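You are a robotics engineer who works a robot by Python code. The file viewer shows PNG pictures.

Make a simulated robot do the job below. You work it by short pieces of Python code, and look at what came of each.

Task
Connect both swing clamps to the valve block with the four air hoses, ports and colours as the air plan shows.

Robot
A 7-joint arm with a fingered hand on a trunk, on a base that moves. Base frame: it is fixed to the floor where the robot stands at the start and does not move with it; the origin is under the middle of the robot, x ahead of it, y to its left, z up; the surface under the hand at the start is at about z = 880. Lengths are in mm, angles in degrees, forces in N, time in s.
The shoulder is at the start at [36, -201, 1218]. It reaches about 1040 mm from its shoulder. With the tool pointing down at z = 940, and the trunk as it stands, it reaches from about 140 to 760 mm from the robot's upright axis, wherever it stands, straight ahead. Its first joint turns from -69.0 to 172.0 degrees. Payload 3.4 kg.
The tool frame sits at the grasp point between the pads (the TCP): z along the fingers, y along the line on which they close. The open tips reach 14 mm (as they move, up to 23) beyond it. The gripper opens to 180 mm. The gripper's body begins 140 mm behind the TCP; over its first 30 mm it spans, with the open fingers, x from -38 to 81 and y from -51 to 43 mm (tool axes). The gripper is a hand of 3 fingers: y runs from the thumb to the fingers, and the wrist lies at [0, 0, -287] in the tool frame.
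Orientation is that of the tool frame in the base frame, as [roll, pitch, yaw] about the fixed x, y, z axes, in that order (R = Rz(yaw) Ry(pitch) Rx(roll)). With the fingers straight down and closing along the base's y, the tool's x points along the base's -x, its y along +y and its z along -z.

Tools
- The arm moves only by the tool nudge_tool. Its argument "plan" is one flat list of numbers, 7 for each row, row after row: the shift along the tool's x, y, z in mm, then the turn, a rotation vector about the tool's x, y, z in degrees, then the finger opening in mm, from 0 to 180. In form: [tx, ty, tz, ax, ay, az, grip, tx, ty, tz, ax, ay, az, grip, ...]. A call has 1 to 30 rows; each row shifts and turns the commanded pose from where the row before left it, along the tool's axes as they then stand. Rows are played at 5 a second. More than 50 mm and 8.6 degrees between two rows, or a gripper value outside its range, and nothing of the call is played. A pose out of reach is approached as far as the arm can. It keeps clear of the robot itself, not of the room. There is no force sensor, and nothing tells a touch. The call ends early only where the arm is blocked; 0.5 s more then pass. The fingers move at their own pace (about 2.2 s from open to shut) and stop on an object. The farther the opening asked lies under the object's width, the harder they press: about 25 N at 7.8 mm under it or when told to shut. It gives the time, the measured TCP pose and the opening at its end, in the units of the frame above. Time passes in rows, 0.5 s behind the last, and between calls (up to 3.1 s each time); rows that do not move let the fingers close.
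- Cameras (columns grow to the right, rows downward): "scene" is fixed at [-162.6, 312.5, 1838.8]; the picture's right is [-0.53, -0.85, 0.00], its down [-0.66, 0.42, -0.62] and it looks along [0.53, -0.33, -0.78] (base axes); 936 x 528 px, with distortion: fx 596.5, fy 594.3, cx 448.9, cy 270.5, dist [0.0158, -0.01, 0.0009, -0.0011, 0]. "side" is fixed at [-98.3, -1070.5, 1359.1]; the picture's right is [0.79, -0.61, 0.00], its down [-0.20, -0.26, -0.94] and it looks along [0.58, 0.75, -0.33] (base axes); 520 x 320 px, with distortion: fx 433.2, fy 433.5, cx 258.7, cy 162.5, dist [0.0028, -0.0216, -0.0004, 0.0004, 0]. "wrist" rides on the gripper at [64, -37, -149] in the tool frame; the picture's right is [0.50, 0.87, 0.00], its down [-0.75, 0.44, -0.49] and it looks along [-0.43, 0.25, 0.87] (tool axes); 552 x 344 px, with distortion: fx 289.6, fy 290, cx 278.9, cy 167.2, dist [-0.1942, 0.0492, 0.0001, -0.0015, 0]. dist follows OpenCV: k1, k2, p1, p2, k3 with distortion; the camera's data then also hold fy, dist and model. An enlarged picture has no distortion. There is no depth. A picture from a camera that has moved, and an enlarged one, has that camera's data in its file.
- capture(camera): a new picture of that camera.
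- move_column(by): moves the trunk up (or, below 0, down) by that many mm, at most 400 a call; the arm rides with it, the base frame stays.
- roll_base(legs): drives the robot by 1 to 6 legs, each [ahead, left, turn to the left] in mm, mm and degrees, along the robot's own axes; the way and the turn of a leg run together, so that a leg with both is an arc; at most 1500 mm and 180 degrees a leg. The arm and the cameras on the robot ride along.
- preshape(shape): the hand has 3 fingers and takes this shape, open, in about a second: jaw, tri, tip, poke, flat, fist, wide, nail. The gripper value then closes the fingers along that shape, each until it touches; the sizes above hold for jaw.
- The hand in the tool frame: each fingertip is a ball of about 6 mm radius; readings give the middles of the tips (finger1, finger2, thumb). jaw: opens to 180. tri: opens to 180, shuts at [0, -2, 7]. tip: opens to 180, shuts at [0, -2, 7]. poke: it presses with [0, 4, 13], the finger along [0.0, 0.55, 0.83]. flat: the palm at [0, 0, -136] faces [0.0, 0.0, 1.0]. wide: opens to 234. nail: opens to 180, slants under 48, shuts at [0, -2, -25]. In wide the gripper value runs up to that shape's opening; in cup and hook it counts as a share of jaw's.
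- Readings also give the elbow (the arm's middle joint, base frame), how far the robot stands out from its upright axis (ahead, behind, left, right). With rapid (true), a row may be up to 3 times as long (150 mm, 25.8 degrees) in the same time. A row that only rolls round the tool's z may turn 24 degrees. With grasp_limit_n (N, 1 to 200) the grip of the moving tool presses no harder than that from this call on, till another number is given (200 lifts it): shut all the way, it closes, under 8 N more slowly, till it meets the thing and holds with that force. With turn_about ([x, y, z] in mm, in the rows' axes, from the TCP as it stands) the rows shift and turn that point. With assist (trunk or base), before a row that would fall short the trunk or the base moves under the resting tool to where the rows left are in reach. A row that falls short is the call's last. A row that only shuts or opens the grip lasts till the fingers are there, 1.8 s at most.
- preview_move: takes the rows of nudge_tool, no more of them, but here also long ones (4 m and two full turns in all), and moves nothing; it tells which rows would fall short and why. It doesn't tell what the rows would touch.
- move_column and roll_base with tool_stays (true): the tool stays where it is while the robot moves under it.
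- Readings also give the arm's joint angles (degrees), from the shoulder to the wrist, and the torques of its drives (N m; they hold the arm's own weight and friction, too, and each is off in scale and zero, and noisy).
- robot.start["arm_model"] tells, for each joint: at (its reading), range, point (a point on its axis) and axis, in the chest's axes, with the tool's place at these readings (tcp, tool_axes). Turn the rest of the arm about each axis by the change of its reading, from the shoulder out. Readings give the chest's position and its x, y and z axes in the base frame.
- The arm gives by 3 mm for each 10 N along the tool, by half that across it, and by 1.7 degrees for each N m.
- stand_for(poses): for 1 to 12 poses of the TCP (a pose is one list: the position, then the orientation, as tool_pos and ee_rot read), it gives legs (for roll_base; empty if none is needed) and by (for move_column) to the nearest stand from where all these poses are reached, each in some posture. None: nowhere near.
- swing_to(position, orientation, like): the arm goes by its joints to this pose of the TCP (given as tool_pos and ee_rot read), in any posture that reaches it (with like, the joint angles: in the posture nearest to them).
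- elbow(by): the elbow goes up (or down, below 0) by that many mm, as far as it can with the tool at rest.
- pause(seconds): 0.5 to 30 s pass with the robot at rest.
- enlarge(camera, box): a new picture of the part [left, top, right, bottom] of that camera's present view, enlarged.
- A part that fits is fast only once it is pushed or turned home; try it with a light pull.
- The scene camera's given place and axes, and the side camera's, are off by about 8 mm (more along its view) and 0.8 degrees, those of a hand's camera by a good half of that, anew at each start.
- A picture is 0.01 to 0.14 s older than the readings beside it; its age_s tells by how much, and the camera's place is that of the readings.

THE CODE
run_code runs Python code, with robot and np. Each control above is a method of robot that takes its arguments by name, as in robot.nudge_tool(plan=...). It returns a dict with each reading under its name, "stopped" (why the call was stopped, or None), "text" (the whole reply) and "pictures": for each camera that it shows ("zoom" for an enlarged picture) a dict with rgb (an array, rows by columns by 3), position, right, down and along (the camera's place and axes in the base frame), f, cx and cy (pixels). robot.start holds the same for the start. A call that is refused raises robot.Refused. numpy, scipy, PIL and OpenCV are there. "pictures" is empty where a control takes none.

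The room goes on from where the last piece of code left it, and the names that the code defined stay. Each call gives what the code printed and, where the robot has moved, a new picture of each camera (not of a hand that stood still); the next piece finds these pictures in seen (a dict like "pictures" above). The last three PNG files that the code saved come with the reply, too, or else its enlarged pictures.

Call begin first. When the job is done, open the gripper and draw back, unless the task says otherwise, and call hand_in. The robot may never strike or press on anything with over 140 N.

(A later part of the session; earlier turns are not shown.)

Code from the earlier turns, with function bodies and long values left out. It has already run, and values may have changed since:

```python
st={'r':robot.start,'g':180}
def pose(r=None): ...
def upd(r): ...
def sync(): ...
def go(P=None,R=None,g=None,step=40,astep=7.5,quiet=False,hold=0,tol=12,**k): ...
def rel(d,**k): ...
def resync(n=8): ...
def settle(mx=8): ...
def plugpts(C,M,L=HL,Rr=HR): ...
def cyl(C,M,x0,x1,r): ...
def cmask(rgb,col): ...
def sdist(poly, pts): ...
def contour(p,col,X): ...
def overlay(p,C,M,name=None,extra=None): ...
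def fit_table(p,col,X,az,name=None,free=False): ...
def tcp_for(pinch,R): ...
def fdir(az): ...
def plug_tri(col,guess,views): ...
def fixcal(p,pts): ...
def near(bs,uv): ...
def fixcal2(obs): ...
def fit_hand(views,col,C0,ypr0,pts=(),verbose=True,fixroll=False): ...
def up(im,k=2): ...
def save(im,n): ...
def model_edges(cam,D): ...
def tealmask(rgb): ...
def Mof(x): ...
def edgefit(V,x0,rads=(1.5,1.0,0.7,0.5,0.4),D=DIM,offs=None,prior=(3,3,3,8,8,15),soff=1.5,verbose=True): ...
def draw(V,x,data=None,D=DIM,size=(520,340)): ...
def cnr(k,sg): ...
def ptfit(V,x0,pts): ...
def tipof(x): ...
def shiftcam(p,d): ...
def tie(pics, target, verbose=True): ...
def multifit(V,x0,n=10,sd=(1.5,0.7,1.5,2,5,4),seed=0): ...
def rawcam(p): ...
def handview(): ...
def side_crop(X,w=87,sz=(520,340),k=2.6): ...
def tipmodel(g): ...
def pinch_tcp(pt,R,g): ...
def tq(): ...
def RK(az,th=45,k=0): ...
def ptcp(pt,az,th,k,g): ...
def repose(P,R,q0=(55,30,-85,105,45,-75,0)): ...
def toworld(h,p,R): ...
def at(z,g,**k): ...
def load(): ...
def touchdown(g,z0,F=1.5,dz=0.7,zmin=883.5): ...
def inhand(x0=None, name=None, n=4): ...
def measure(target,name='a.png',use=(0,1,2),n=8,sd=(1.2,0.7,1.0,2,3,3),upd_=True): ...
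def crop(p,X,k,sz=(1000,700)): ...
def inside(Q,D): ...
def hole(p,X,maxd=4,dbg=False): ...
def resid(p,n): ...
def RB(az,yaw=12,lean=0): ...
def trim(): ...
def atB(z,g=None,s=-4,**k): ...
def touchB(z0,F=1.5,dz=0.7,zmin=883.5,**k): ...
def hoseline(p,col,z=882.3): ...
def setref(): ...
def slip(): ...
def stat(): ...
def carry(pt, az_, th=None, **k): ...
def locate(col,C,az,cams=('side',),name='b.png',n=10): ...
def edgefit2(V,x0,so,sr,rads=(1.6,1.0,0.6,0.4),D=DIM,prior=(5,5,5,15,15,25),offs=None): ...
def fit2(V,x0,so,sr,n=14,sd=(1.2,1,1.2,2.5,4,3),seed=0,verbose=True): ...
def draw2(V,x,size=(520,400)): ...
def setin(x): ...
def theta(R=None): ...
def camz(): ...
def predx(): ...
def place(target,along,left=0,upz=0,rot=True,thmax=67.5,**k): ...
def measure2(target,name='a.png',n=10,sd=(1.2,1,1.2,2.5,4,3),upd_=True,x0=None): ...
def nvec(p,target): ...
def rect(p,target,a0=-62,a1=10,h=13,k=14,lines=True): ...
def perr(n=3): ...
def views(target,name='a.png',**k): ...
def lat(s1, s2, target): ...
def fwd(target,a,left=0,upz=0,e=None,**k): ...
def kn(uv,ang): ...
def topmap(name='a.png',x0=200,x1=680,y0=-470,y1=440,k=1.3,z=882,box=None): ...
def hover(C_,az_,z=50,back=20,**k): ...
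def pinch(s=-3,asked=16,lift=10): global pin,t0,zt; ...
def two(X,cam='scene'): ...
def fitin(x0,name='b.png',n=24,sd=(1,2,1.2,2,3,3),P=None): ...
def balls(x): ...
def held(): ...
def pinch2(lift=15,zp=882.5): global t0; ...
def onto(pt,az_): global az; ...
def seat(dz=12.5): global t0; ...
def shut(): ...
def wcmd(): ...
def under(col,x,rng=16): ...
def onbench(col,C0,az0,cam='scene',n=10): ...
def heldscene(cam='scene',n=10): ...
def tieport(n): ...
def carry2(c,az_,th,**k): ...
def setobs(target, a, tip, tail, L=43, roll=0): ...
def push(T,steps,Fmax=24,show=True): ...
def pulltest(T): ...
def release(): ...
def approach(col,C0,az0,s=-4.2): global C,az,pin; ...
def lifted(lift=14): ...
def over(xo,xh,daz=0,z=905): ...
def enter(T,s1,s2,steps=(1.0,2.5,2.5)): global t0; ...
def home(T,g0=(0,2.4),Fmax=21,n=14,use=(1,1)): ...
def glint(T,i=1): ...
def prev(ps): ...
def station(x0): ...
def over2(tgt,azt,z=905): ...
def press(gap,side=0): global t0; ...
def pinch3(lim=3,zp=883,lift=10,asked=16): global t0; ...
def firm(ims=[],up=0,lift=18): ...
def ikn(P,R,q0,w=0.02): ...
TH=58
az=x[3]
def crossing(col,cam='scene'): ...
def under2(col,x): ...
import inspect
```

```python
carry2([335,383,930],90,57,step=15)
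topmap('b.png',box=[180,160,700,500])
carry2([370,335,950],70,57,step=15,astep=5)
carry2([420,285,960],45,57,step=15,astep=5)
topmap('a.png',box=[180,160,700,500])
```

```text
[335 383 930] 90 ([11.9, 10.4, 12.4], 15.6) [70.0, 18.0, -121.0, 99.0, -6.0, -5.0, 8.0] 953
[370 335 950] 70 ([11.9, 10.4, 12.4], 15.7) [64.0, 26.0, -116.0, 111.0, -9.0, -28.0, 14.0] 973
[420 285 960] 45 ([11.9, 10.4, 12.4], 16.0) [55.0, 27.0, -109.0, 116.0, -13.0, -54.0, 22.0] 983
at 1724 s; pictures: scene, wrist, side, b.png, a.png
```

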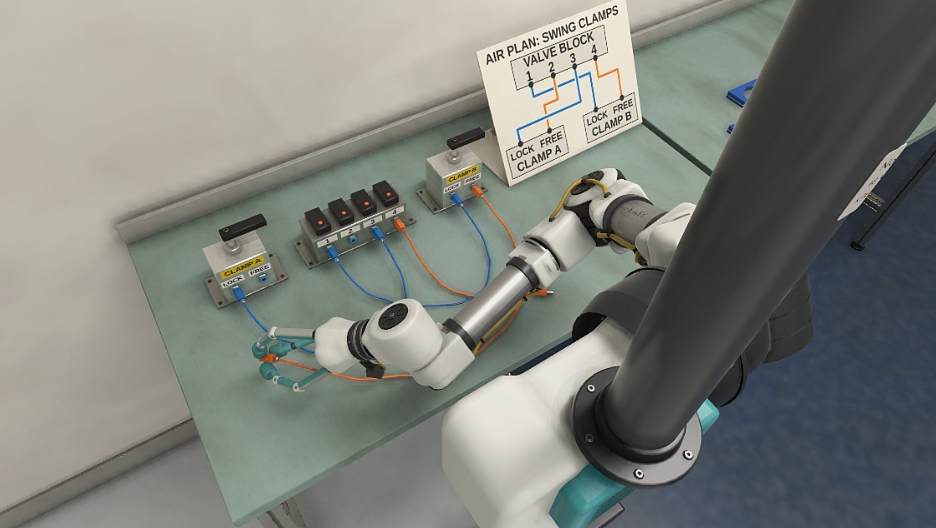

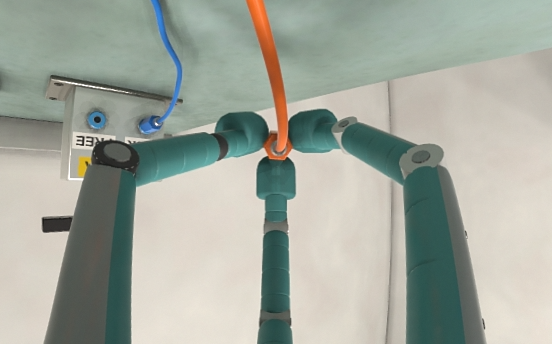

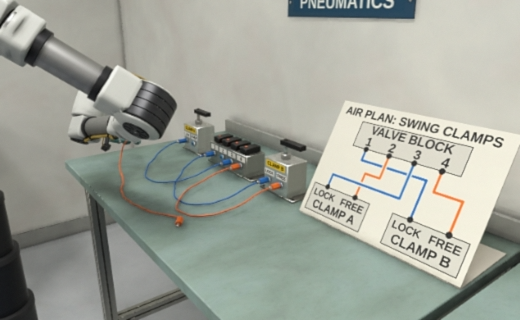

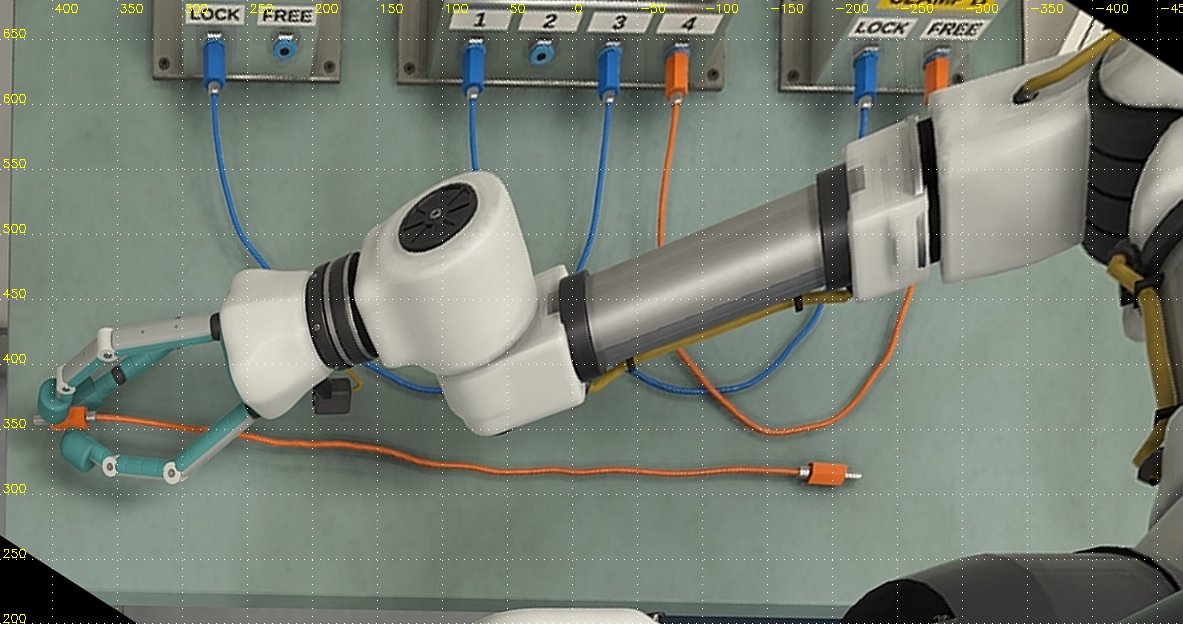

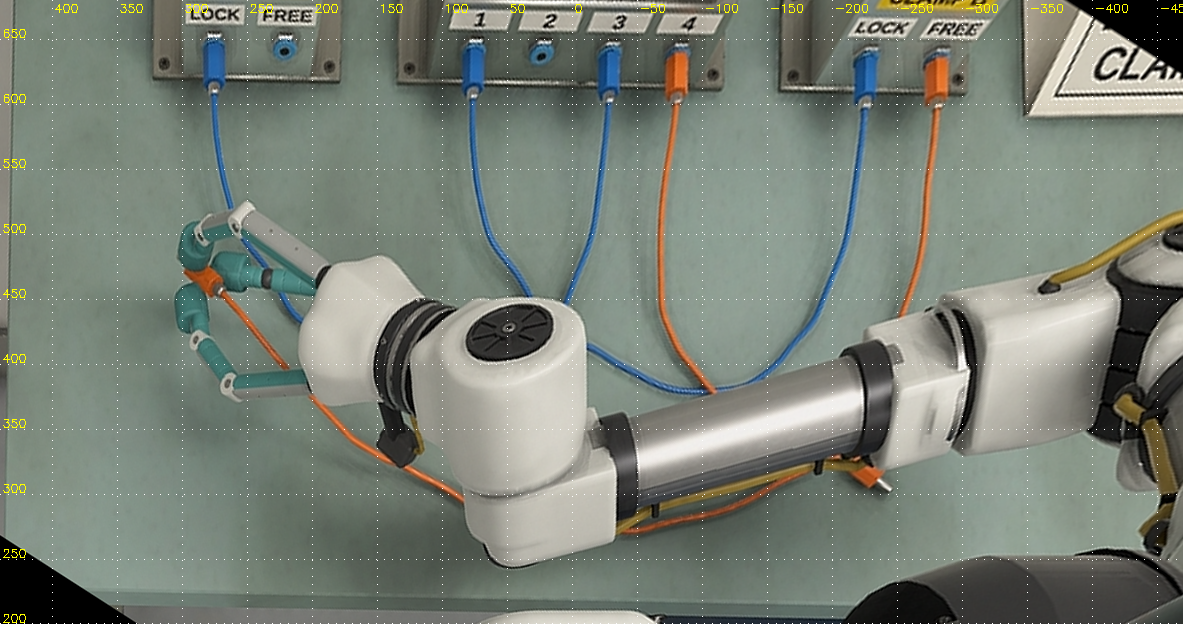

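```python
carry2([370,335,945],70,57,step=15,astep=5)
carry2([305,365,930],90,57,step=12,astep=5)
topmap('a.png',box=[180,160,700,500])
```

```text
[370 335 945] 70 ([11.9, 10.4, 12.4], 16.0) [62.0, 26.0, -115.0, 111.0, -8.0, -27.0, 12.0] 968
[305 365 930] 90 ([11.9, 10.4, 12.4], 15.9) [68.0, 21.0, -122.0, 105.0, -5.0, -8.0, 5.0] 953
at 1730 s; pictures: scene, wrist, side, a.png
```

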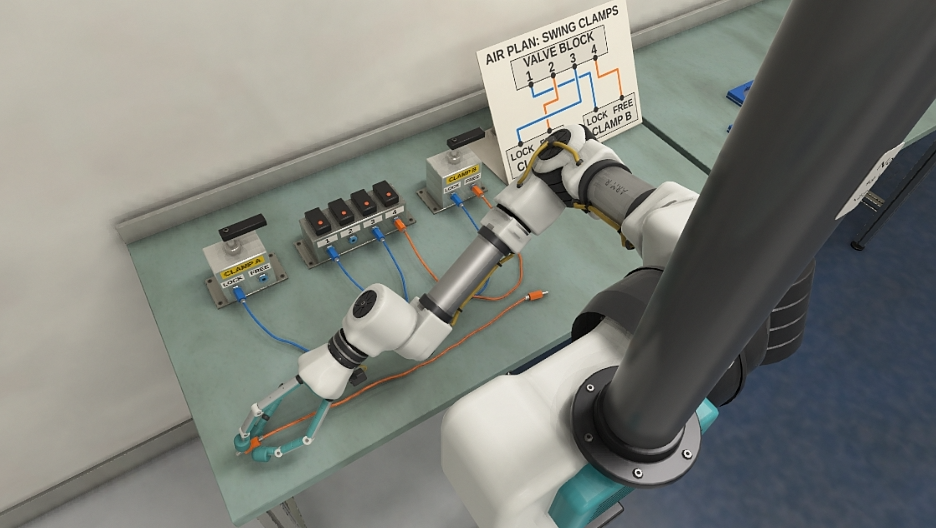

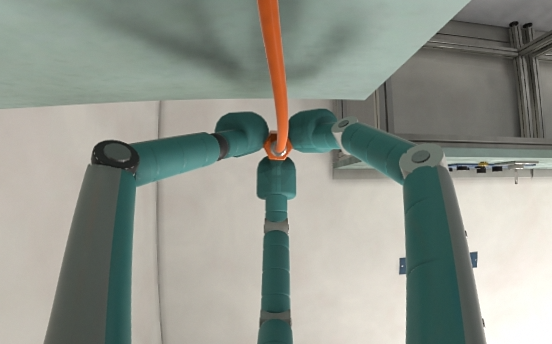

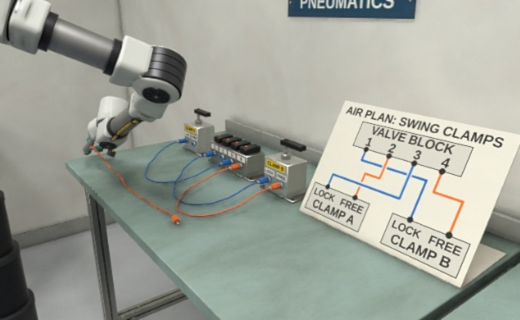

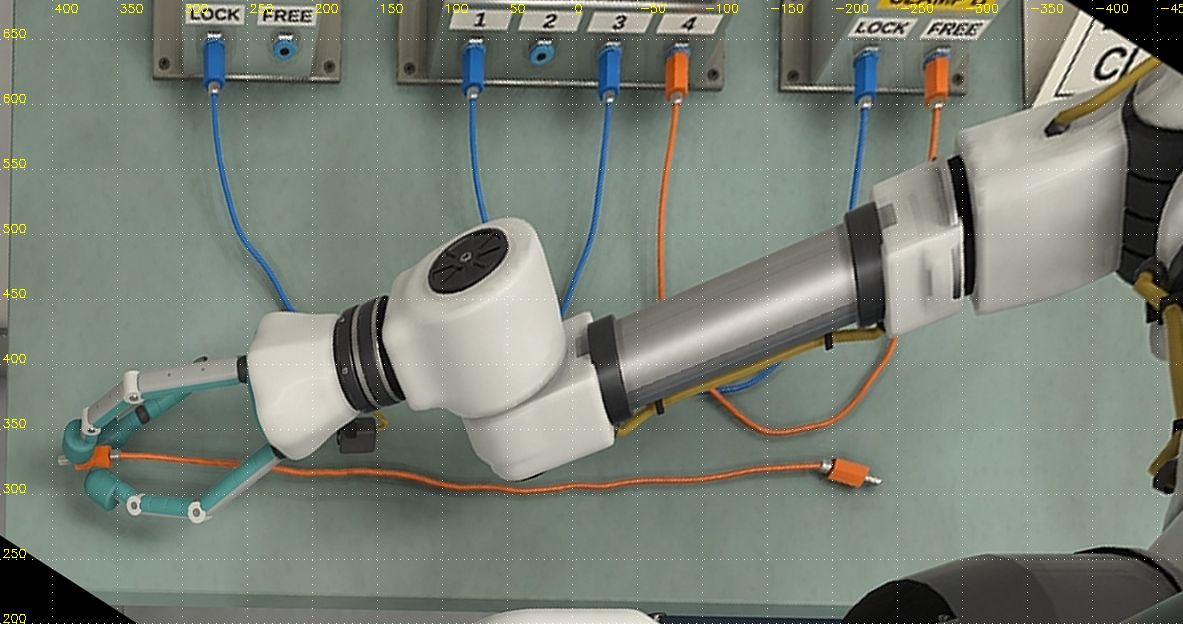

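```python
carry2([300,381,930],90,57,step=8,astep=5)
topmap('b.png',box=[180,160,700,500])
carry2([400,367,950],70,57,step=15,astep=5)
carry2([485,325,975],42,57,step=15,astep=5)
topmap('a.png',box=[180,160,700,500])
```

```text
[300 381 930] 90 ([11.9, 10.4, 12.4], 15.9) [68.0, 19.0, -122.0, 104.0, -4.0, -10.0, 6.0] 953
[400 367 950] 70 ([11.9, 10.4, 12.4], 15.9) [65.0, 21.0, -115.0, 105.0, -5.0, -25.0, 13.0] 973
[485 325 975] 42 ([11.9, 10.4, 12.4], 16.0) [60.0, 19.0, -107.0, 107.0, -5.0, -53.0, 23.0] 998
at 1737 s; pictures: scene, wrist, side, b.png, a.png
```

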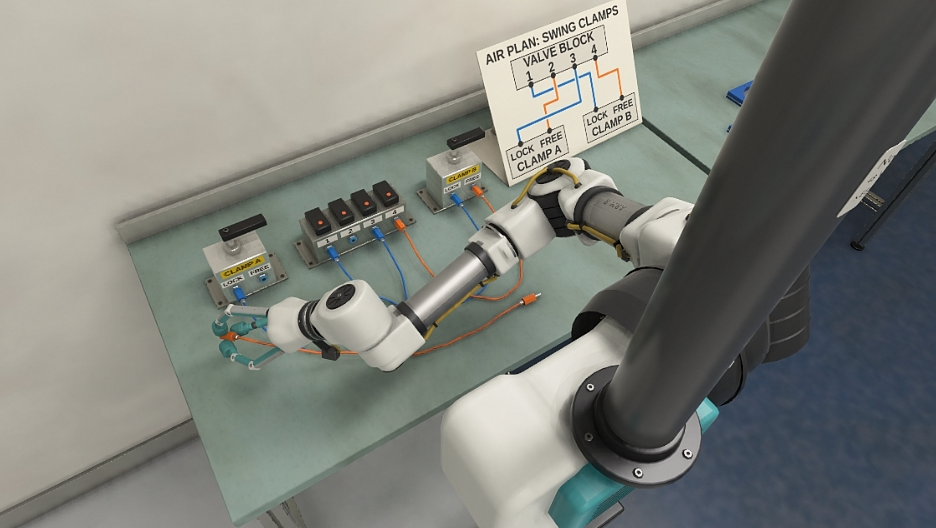

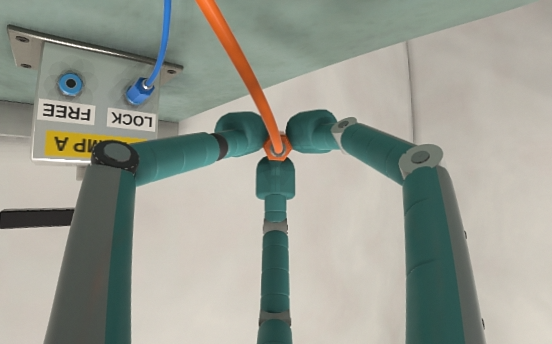

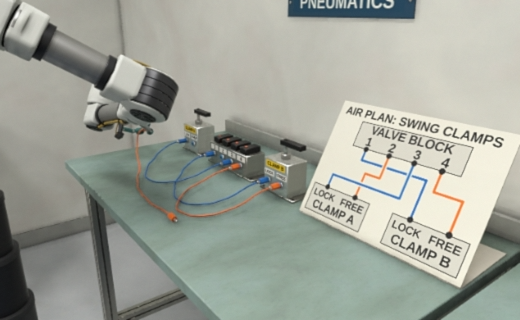

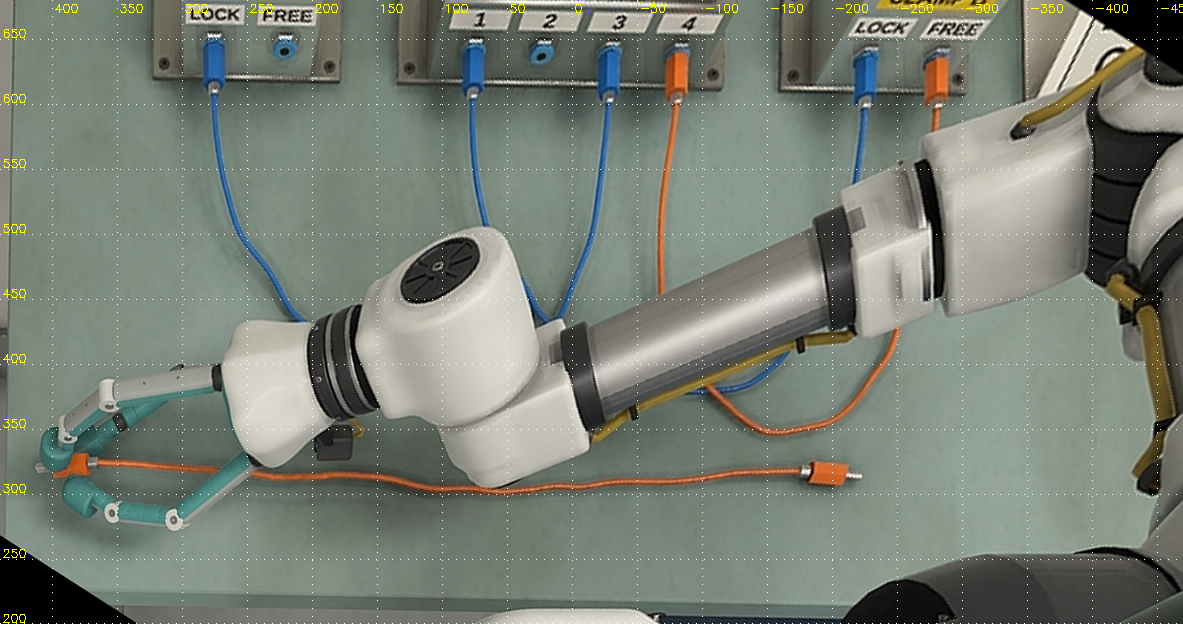

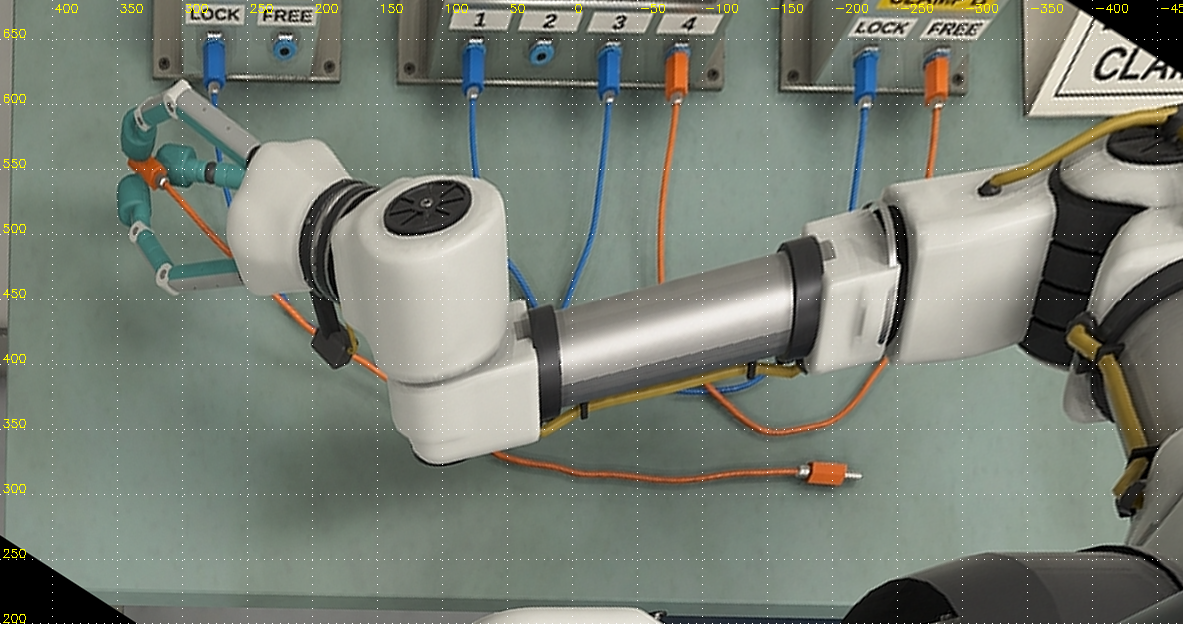

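```python
carry2([518,280,990],18,59,step=15,astep=5)
carry2([530,230,972],0,61,step=12,astep=5)
T='AF'
settle()
print(predx())
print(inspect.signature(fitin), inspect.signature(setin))
x=fitin(predx()); print(balls(x))
```

```text
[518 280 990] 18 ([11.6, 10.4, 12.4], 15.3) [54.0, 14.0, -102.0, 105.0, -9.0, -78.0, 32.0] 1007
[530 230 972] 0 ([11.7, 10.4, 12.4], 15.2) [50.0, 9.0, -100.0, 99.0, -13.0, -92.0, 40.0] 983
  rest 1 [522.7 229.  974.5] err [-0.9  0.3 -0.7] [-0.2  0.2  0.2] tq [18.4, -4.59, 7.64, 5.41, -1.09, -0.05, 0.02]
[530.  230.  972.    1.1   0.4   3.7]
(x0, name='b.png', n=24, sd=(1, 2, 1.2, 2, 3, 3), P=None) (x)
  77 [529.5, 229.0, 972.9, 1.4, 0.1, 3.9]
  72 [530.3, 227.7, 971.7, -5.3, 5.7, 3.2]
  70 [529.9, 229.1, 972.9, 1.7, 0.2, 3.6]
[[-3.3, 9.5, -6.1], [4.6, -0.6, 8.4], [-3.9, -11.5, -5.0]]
at 1744 s; pictures: scene, wrist, side, b.png
```

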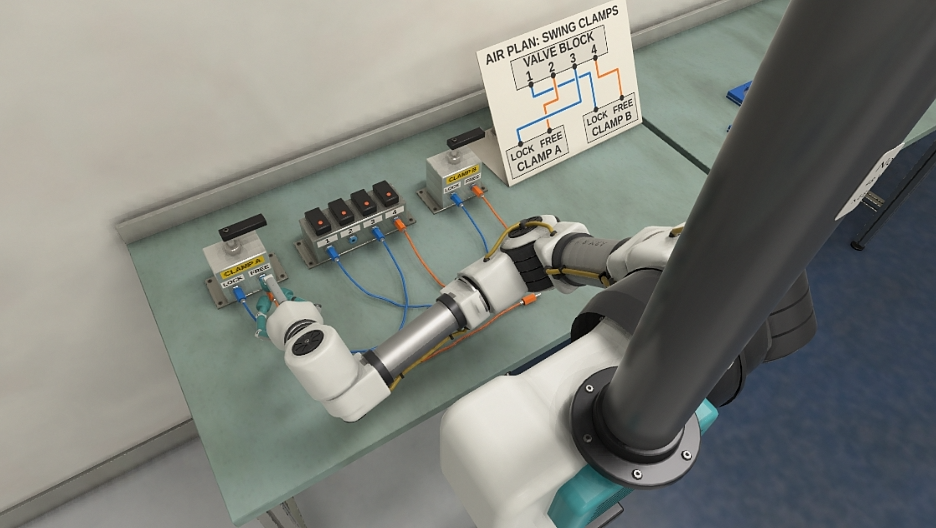

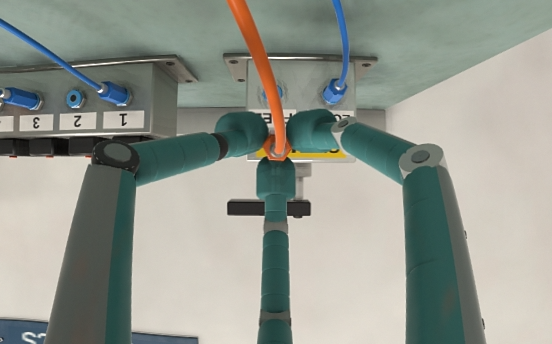

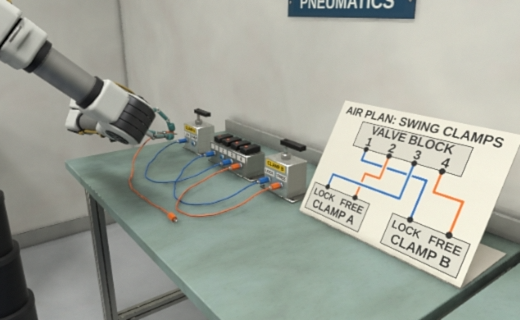

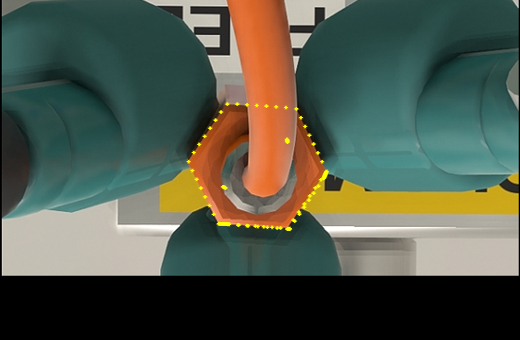

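```python
setin(x)
am=robot.start['arm_model']
print(am if not isinstance(am,dict) else {k:(v if k!='joints' else [j['range'] for j in v]) for k,v in am.items()})
print({k:v for k,v in st.items() if k!='r'} if isinstance(st,dict) else st)
print(st['r']['text'] if 'r' in st else None)
```

```text
87.8]],

       ...,

       [[127.7, 141.3, 132.3],
        [128. , 141.4, 132.7],
        [128.4, 141.5, 133.2],
        ...,
        [144.4, 142.1, 134. ],
        [146.6, 144.2, 135.7],
        [147.9, 145.4, 136.7]],

       [[128.2, 141.4, 132.5],
        [128.3, 141.3, 132.9],
        [128.6, 141.3, 133.5],
        ...,
        [144.7, 141.8, 134.2],
        [147.3, 144.3, 136.4],
        [148.6, 145.7, 137.6]],

       [[128.6, 141.6, 133. ],
        [128.6, 141.4, 133.2],
        [128.7, 141.3, 133.7],
        ...,
        [145.1, 141.9, 134.5],
        [147.8, 144.6, 137. ],
        [149.2, 146. , 138.2]]], shape=(526, 936, 3), dtype=float32), 'TM': array([[0, 0, 0, ..., 0, 0, 0],
       [0, 0, 0, ..., 0, 0, 0],
       [0, 0, 0, ..., 0, 0, 0],
       ...,
       [0, 0, 0, ..., 0, 0, 0],
       [0, 0, 0, ..., 0, 0, 0],
       [0, 0, 0, ..., 0, 0, 0]], shape=(526, 936), dtype=uint8)}, {'position': array([  -94.7, -1080. ,  1344.3]), 'right': array([ 0.8, -0.6,  0. ]), 'down': array([-0.2, -0.3, -0.9]), 'along': array([ 0.6,  0.8, -0.3]), 'f': 2573.5, 'cx': 225.6, 'cy': 50.5, 'age_s': 0.095, 'rgb': array([[[ 88,  96,  86],
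        [ 86,  93,  83],
        [ 86,  93,  82],
        ...,
        [139, 142, 132],
        [138, 140, 132],
        [138, 140, 132]],

       [[ 86,  94,  84],
        [ 84,  92,  82],
        [ 84,  90,  80],
        ...,
        [138, 141, 131],
        [138, 141, 131],
        [139, 141, 131]],

       [[ 83,  93,  87],
        [ 80,  90,  85],
        [101, 108, 102],
        ...,
        [137, 140, 130],
        [138, 140, 130],
        [138, 140, 130]],

       ...,

       [[108, 127, 119],
        [108, 127, 119],
        [109, 128, 119],
        ...,
        [229, 227, 212],
        [229, 227, 212],
        [231, 229, 214]],

       [[111, 129, 122],
        [109, 128, 119],
        [110, 129, 120],
        ...,
        [230, 227, 212],
        [230, 226, 212],
        [230, 227, 212]],

       [[110, 128, 121],
        [110, 128, 120],
        [110, 129, 121],
        ...,
        [227, 224, 210],
        [229, 226, 212],
        [228, 226, 211]]], shape=(321, 520, 3), dtype=uint8), 'G': array([[[ 85.6,  93.5,  83.8],
        [ 85.8,  93.3,  83.5],
        [ 87.7,  94.2,  84.2],
        ...,
        [137.9, 140.9, 130.9],
        [138.2, 140.7, 131.3],
        [138.2, 140.5, 131.4]],

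       [[ 84.7,  93.5,  85.2],
        [ 86.2,  94.5,  86.1],
        [ 92. ,  98.9,  90.3],
        ...,
        [137.6, 140.6, 130.6],
        [138. , 140.6, 130.9],
        [138.2, 140.5, 131. ]],

       [[ 83.1,  96.4,  93.4],
        [ 87.9, 100.6,  97.6],
        [102.4, 112.8, 109.3],
        ...,
        [136.9, 139.8, 129.8],
        [137.7, 140.1, 130.3],
        [138. , 140.2, 130.4]],

       ...,

       [[108.5, 127.3, 119.4],
        [108.6, 127.3, 119.3],
        [108.7, 127.5, 119.1],
        ...,
        [229. , 226.9, 211.9],
        [229.3, 227. , 212.1],
        [229.6, 227.2, 212.3]],

       [[109.4, 128. , 120.1],
        [109.4, 128.1, 119.8],
        [109.4, 128.3, 119.8],
        ...,
        [228.1, 225.6, 210.9],
        [229.3, 226.4, 211.8],
        [229.5, 226.7, 212.1]],

       [[109.8, 128.2, 120.3],
        [109.7, 128.3, 120.1],
        [109.7, 128.6, 120.1],
        ...,
        [226.9, 224.2, 209.7],
        [228.9, 225.9, 211.5],
        [229.3, 226.3, 211.8]]], shape=(321, 520, 3), dtype=float32), 'TM': array([[0, 0, 0, ..., 0, 0, 0],
       [0, 0, 0, ..., 0, 0, 0],
       [0, 0, 0, ..., 0, 0, 0],
       ...,
       [0, 0, 0, ..., 0, 0, 0],
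       [0, 0, 0, ..., 0, 0, 0],
       [0, 0, 0, ..., 0, 0, 0]], shape=(321, 520), dtype=uint8)}], 'x': array([529.5, 229. , 972.9,   1.4,   0.1,   3.9]), 'ref': array([[[ 82.,  92.,  84.],
        [ 81.,  92.,  85.],
        [ 80.,  90.,  84.],
        ...,
        [100., 113., 107.],
        [ 99., 112., 106.],
        [ 98., 110., 104.]],

       [[ 80.,  90.,  83.],
        [ 79.,  89.,  82.],
        [ 79.,  89.,  82.],
        ...,
        [104., 116., 109.],
        [103., 116., 109.],
        [102., 114., 108.]],

       [[ 82.,  92.,  85.],
        [ 82.,  92.,  85.],
        [ 81.,  92.,  85.],
        ...,
        [102., 114., 107.],
        [ 99., 112., 105.],
        [100., 113., 106.]],

       ...,

       [[242., 236., 230.],
        [246., 240., 234.],
        [246., 241., 235.],
        ...,
        [ 98.,  93.,  83.],
        [101.,  96.,  86.],
        [106., 102.,  91.]],

       [[253., 249., 246.],
        [253., 248., 245.],
        [252., 248., 245.],
        ...,
        [ 96.,  93.,  82.],
        [ 98.,  94.,  83.],
        [106., 102.,  91.]],

       [[250., 248., 245.],
        [251., 248., 246.],
        [251., 248., 246.],
        ...,
        [ 94.,  92.,  81.],
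        [ 95.,  93.,  81.],
        [105., 101.,  90.]]], shape=(347, 552, 3), dtype=float32), 'e0': array([-0.8,  1. ,  0.6]), 'V2': [{'position': array([-163.3,  304.9, 1833.5]), 'right': array([-0.5, -0.8,  0. ]), 'down': array([-0.7,  0.4, -0.6]), 'along': array([ 0.5, -0.3, -0.8]), 'f': 3552.0, 'cx': 1636.1, 'cy': 75.0, 'age_s': 0.094, 'rgb': array([[[123, 138, 124],
        [121, 137, 123],
        [121, 137, 125],
        ...,
        [194, 191, 180],
        [196, 194, 183],
        [194, 192, 181]],

       [[122, 137, 123],
        [123, 138, 125],
        [122, 137, 125],
        ...,
        [197, 193, 182],
        [195, 192, 180],
        [197, 195, 183]],

       [[124, 138, 125],
        [123, 138, 125],
        [122, 138, 125],
        ...,
        [196, 192, 181],
        [196, 192, 181],
        [195, 192, 180]],

       ...,

       [[126, 138, 127],
        [126, 139, 127],
        [125, 139, 127],
        ...,
        [112, 126, 112],
        [112, 126, 112],
        [114, 128, 113]],

       [[125, 138, 126],
        [125, 140, 127],
        [125, 140, 127],
        ...,
        [112, 126, 113],
        [112, 127, 113],
        [112, 127, 113]],

       [[125, 139, 127],
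        [126, 141, 128],
        [125, 140, 126],
        ...,
        [112, 126, 113],
        [112, 127, 114],
        [112, 127, 113]]], shape=(526, 936, 3), dtype=uint8)}, {'position': array([  -91.8, -1082.3,  1342. ]), 'right': array([ 0.8, -0.6,  0. ]), 'down': array([-0.2, -0.3, -0.9]), 'along': array([ 0.6,  0.8, -0.3]), 'f': 2587.1, 'cx': 721.2, 'cy': 285.7, 'age_s': 0.081, 'rgb': array([[[133, 138, 133],
        [132, 138, 133],
        [131, 136, 133],
        ...,
        [207, 206, 194],
        [206, 206, 194],
        [205, 206, 192]],

       [[131, 136, 131],
        [130, 135, 131],
        [132, 137, 134],
        ...,
        [205, 204, 192],
        [206, 204, 192],
        [205, 205, 192]],

       [[128, 132, 128],
        [130, 135, 131],
        [129, 134, 130],
        ...,
        [205, 204, 193],
        [205, 205, 193],
        [206, 205, 193]],

       ...,

       [[125, 142, 128],
        [127, 144, 130],
        [126, 142, 129],
        ...,
        [ 91,  97,  87],
        [ 88,  93,  84],
        [ 84,  89,  79]],

       [[126, 142, 129],
        [127, 143, 130],
        [127, 142, 129],
        ...,
        [ 94, 102,  91],
        [ 95, 101,  92],
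        [ 92,  99,  88]],

       [[127, 143, 130],
        [125, 141, 128],
        [127, 143, 130],
        ...,
        [ 95, 103,  92],
        [ 96, 103,  92],
        [ 96, 103,  91]]], shape=(321, 520, 3), dtype=uint8)}]}
t: 1743.9
tool_pos: [522.7, 229.0, 974.5]
ee_rot: [138.4, 49.3, 130.6]
finger_gap: 15.2
shape: jaw
fingertips: [[10.0, 6.0, 5.8], [-9.3, 4.6, 6.3], [-0.2, -12.4, 5.9]]
joint angles: [49.5, 9.4, -100.2, 98.6, -12.9, -91.5, 39.6]
joint torques: [18.4, -4.59, 7.64, 5.41, -1.09, -0.05, 0.02]
elbow: [251.5, -128.0, 1131.3]
trunk travel left (down, up): [-490.0, 53.0]
robot x, y, heading: [-59.4, 104.8, -0.4]
stands out: [598.0, 277.0, 268.0, 295.0]
chest position: [-53.6, 102.3, 1383.7]
chest axes: [[1.0, -0.0019, -0.004], [0.0019, 1.0, 0.0018], [0.004, -0.0018, 1.0]]
at 1744 s; pictures: none, as the robot has not moved
```

```python
am=robot.start['arm_model']
print(type(am), list(am.keys()) if isinstance(am,dict) else len(am))
try:
    print([j['range'] for j in am['joints']])
except Exception as e: print(str(am)[:800])
prev([([530,225,940],RK(0,62,1)),([560,224,923],RK(0,62,1)),([590,224,923],RK(0,62,1))])
```

```text
<class 'dict'> ['at', 'range', 'point', 'axis', 'slides', 'tcp', 'tool_axes']
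{'at': [-1.99, 130.45, 12.75, 106.85, -49.99, 83.78, 111.21], 'range': [[-66.0, 170.0], [-23.0, 147.0], [-147.0, 147.0], [2.0, 144.0], [-164.0, 164.0], [-115.0, 115.0], [-172.0, 172.0]], 'point': [[17.6, -119.8, 1.1], [17.5, -194.7, 1.5], [20.0, -282.2, 76.8], [57.1, -481.6, 256.9], [172.8, -463.0, 271.4], [374.2, -314.9, 255.0], [377.2, -315.4, 200.1]], 'axis': [[-0.0003, -1.0, 0.0051], [-0.9995, 0.0004, 0.0328], [0.021, -0.7576, 0.6523], [-0.1961, 0.6367, 0.7458], [0.9322, 0.357, -0.0597], [-0.3591, 0.9329, -0.0287], [0.0558, -0.0093, -0.9984]], 'slides': [False, False, False, False, False, False, False], 'tcp': [390.2, -317.5, -31.7], 'tool_axes': [[-0.9984, 0.0017, -0.0558], [0.0022, 1.0, -0.0092], [0.0558, -0.0093, -0.9984]]}
every row is in reach
fingertips at the last pose, as now bent (base frame): [[592.0, 234.0, 915.0], [599.0, 223.0, 928.0], [592.0, 214.0, 914.0]]
at 1744 s; pictures: scene, wrist, side
```

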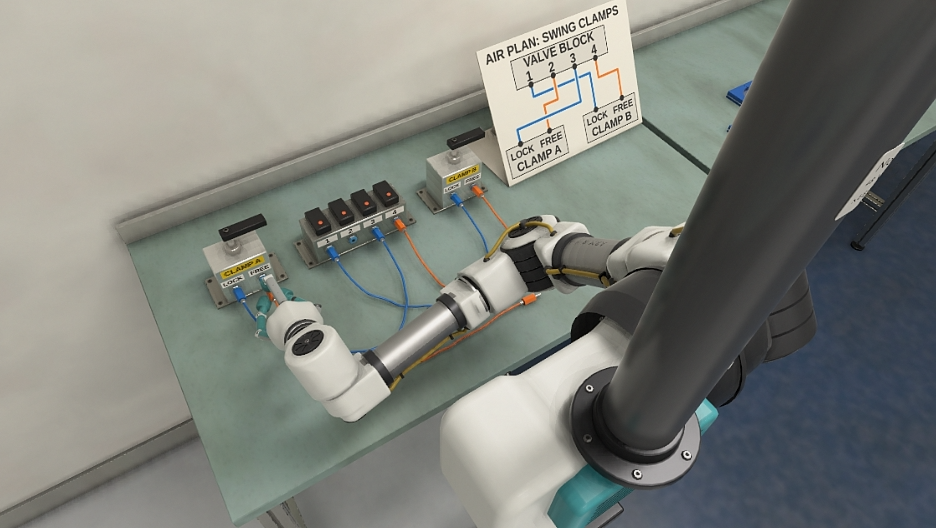

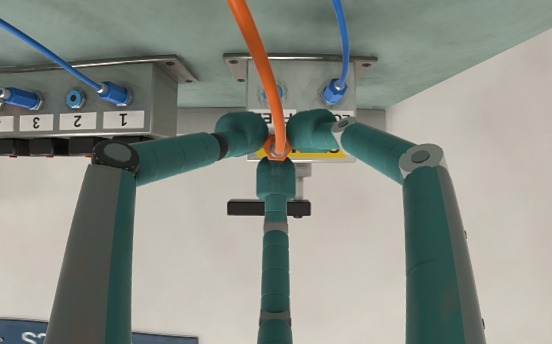

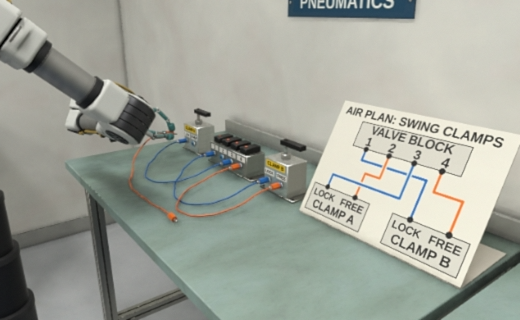

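```python
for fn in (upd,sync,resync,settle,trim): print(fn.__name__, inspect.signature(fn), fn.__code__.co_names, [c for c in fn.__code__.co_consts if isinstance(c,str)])
print(list(st.keys()))
```

```text
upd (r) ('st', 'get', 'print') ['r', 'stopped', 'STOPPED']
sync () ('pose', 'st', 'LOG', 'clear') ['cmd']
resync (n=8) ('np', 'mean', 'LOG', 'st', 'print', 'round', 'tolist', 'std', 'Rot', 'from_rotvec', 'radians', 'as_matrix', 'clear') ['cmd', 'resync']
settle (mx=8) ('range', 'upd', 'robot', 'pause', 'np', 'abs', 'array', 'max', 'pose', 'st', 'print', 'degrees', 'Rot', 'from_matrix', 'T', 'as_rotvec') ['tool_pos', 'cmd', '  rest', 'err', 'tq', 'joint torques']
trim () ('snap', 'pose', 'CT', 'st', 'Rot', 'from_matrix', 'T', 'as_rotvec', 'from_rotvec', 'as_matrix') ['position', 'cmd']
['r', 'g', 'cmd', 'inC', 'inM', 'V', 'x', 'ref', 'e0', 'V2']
at 1744 s; pictures: none, as the robot has not moved
```

```python
r=robot.elbow(by=80); upd(r)
print(r['elbow'], r['joint angles'], r['tool_pos'], st['cmd'][0])
place(T,-55,upz=20,step=8,thmax=68)
settle()
print(theta(st['cmd'][1]) if theta.__code__.co_argcount==1 else theta(), held(), st['r']['joint angles'])
x=fitin(predx()); print(balls(x))
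```

```text
[306.1, -115.9, 1207.7] [65.2, 7.2, -116.9, 101.3, 0.3, -93.2, 56.3] [522.7, 229.4, 974.5] [523.6 228.7 975.2]
at [522.2 225.9 941. ] err [ 0.1  0.6 -1.1] [-0.2  0.1  0.1] q [  62.    5. -118.   96.   -1.  -93.   59.] gap 15.2
  rest 1 [522.4 225.7 941. ] err [ 0.3  0.4 -1.1] [-0.2  0.1  0.1] tq [19.99, -4.01, 8.01, 3.42, -1.06, -0.25, 0.0]
61.1150693537664 ([10.9, 10.4, 12.4], 16.5) [62.2, 5.4, -118.3, 96.1, -0.8, -92.8, 59.0]
  81 [530.3, 226.0, 940.8, -1.3, -0.4, 4.0]
  71 [529.4, 226.1, 940.8, -1.5, -0.3, 4.1]
  63 [522.0, 225.1, 938.4, -1.0, -0.4, -12.0]
[[-5.8, 8.3, -6.2], [2.4, -1.3, 7.5], [-6.1, -12.2, -5.9]]
at 1750 s; pictures: scene, wrist, side, b.png
```

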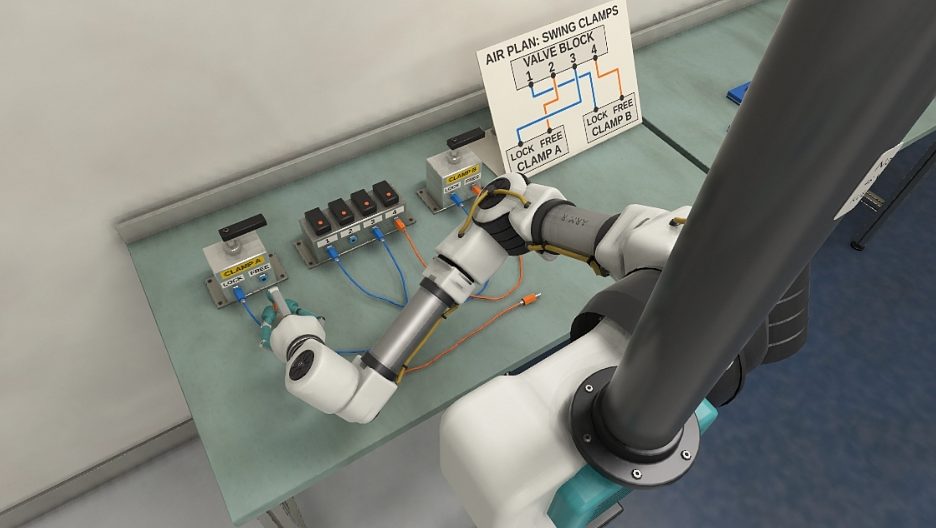

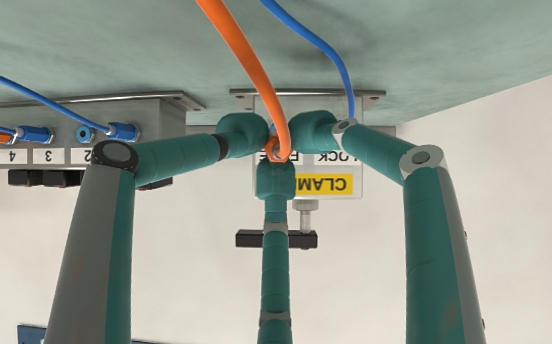

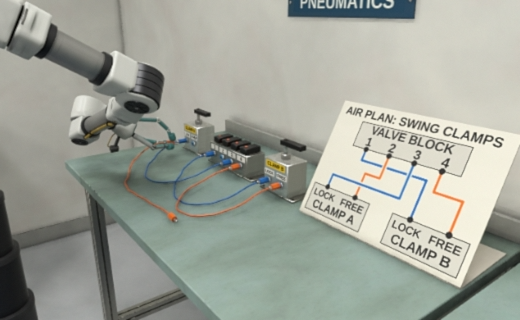

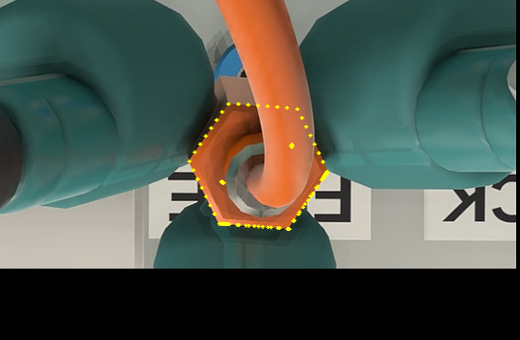

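```python
place(T,-24,step=6,thmax=68)
place(T,-12,step=3,rot=False)
settle()
print(held())
views(T)
```

```text
at [551.3 224.6 922.9] err [-1.8 -0.1  0.8] [-0.2  0.1  0.1] q [  62.    5. -118.   90.   -1.  -87.   59.] gap 16.4
at [564.5 225.  921. ] err [-0.6  0.5 -1.1] [-0.2  0.1  0.1] q [  63.    5. -118.   88.   -0.  -85.   59.] gap 13.5
  rest 1 [564.6 224.6 920.9] err [-0.5  0.1 -1.2] [-0.2  0.1  0.1] tq [21.12, -3.96, 7.99, 2.93, -1.02, -0.28, -0.01]
([11.4, 9.8, 12.4], 13.5)
at 1758 s; pictures: scene, wrist, side, a.png
```

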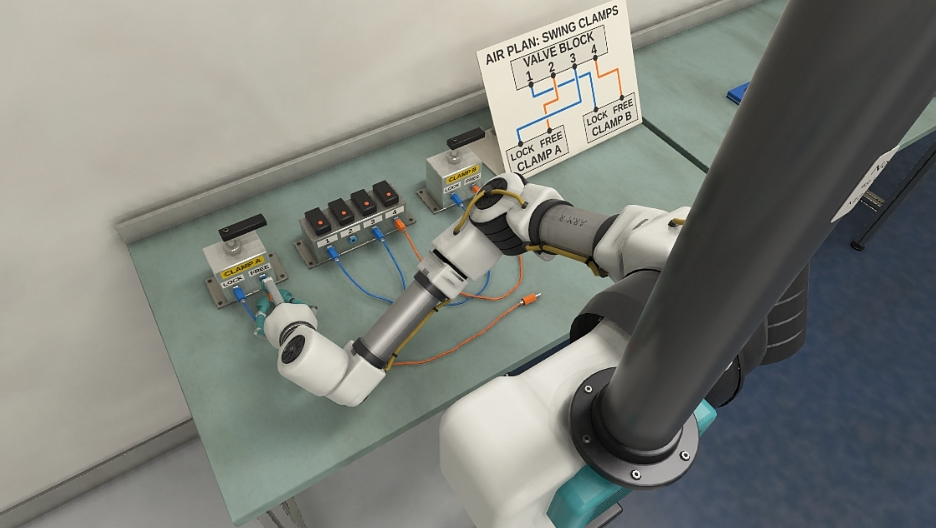

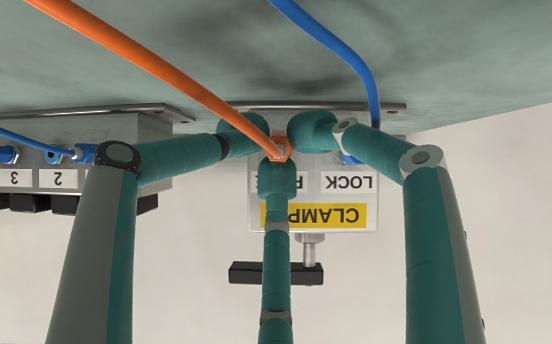

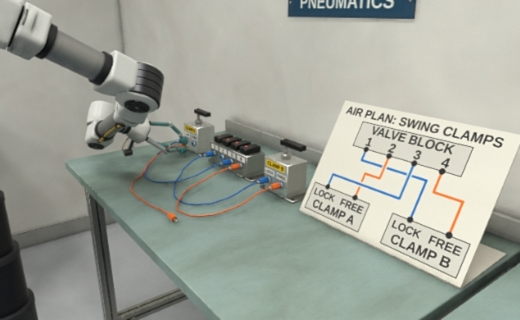

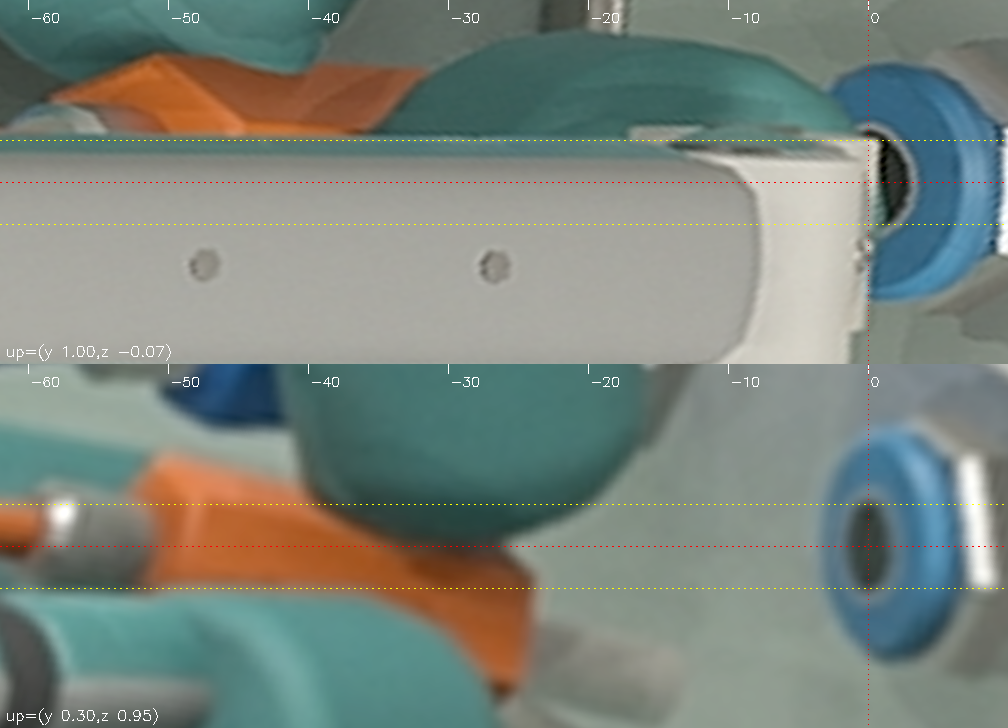

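```python
import dis
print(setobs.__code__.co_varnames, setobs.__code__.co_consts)
setobs(T,-13.3,((182-194)/14,(546-688)/14),((182-164)/14,(546-535)/14)) if False else None
dis.dis(setobs)
```

```text
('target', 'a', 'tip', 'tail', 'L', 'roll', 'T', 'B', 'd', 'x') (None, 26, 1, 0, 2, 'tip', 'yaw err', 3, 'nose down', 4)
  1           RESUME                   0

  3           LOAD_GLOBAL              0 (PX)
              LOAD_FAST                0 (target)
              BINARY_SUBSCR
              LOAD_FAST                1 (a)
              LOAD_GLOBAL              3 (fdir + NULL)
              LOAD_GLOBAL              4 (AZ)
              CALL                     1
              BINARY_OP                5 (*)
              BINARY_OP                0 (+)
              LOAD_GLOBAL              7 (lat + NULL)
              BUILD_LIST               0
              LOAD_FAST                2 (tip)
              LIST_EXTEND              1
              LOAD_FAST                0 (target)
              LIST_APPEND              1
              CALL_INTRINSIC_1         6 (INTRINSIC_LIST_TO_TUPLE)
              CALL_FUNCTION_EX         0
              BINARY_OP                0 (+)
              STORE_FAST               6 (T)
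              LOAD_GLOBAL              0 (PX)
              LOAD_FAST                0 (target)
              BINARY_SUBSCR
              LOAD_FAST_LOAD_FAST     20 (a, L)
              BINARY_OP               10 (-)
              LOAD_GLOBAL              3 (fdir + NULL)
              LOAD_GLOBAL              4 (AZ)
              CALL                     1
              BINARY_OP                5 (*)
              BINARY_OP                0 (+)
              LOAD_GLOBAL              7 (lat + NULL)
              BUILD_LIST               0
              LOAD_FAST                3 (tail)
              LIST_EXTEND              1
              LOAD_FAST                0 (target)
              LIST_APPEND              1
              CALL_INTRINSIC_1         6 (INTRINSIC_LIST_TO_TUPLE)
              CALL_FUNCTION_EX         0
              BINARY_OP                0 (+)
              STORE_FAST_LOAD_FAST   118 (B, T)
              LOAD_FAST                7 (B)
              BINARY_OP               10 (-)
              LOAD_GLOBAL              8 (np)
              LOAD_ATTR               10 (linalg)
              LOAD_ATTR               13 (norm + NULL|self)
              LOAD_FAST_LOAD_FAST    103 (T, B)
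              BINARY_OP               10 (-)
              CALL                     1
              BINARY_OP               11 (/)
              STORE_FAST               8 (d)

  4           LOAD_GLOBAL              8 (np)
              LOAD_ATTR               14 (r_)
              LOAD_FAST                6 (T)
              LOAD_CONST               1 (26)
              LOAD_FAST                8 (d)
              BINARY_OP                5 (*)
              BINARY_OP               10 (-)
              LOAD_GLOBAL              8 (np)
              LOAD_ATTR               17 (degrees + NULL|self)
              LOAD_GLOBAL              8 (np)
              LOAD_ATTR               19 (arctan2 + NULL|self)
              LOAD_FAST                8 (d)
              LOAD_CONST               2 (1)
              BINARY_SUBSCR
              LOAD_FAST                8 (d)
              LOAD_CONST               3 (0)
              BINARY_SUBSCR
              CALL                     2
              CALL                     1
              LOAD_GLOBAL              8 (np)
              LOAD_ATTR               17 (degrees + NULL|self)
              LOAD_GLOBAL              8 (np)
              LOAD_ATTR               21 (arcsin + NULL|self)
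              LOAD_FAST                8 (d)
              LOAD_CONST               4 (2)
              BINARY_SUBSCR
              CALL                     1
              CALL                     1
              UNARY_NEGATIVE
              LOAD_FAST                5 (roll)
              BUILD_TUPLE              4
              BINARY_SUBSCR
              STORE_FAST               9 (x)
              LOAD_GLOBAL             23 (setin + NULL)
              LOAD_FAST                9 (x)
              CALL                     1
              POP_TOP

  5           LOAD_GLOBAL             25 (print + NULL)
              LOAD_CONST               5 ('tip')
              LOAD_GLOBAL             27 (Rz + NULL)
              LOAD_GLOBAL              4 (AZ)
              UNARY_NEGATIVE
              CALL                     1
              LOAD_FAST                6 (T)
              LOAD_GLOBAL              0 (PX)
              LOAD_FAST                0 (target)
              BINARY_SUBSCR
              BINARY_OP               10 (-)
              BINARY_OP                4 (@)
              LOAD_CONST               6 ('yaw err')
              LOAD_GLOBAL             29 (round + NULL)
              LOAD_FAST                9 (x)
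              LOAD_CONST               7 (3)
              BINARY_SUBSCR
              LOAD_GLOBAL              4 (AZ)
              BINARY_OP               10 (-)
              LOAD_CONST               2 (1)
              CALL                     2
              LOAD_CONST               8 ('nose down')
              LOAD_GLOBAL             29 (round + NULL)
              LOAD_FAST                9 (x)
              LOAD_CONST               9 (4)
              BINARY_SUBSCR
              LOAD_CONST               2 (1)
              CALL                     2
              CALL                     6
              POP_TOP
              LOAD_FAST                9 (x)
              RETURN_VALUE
at 1758 s; pictures: none, as the robot has not moved
```

```python
print(lat(1,0,T),lat(0,1,T))
x=setobs(T,-13.3,((182-194)/14,(546-688)/14),((182-164)/14,(546-535)/14))
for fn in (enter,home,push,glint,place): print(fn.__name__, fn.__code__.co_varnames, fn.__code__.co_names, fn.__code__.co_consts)
print(camz())
```

```text
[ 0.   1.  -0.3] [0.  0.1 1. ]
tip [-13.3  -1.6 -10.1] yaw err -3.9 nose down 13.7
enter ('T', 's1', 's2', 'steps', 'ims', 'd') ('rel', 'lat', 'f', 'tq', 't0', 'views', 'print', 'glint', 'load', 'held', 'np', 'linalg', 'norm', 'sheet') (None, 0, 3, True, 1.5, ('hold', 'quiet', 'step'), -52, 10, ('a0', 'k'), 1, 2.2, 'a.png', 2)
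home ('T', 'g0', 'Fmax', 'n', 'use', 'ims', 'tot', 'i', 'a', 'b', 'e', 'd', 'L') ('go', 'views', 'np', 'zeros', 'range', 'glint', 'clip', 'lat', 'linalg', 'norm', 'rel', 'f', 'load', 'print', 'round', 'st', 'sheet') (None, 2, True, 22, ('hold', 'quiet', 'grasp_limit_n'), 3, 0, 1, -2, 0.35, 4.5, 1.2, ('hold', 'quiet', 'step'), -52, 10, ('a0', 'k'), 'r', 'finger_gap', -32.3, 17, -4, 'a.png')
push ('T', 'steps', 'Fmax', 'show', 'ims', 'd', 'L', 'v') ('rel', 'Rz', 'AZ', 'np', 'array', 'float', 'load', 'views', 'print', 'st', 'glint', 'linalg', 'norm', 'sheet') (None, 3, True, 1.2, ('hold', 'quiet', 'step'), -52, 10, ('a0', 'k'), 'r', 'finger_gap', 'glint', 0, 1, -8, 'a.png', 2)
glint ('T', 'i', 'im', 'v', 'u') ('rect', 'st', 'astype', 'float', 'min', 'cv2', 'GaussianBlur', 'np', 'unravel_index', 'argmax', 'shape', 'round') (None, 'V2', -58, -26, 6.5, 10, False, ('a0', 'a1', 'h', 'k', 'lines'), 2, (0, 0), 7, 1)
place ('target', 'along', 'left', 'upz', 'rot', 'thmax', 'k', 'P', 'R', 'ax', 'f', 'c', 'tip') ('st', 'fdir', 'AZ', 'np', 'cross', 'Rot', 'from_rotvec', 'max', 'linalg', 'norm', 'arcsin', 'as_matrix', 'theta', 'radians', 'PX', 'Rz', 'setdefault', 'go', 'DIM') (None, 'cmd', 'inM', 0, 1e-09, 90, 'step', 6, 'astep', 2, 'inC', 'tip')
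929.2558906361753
at 1758 s; pictures: none, as the robot has not moved
```

```python
place(T,-12,step=3,thmax=68)
settle()
print(held(),camz())
views(T); print(glint(T,0),glint(T,1))
```

```text
at [564.3 224.2 928.2] err [-0.8  0.2 -0.3] [-0.1  0.3  0.1] q [  62.    6. -122.   88.   -9.  -85.   62.] gap 13.4
  rest 1 [564.4 223.9 928.2] err [-0.7 -0.1 -0.3] [-0.1  0.3  0.1] tq [20.62, -3.64, 7.67, 2.95, -0.96, -0.31, -0.03]
([11.4, 9.8, 12.4], 13.4) 915.534933681286
(-50.8, -0.2) (-55.9, 6.5)
at 1762 s; pictures: scene, wrist, side, a.png
```

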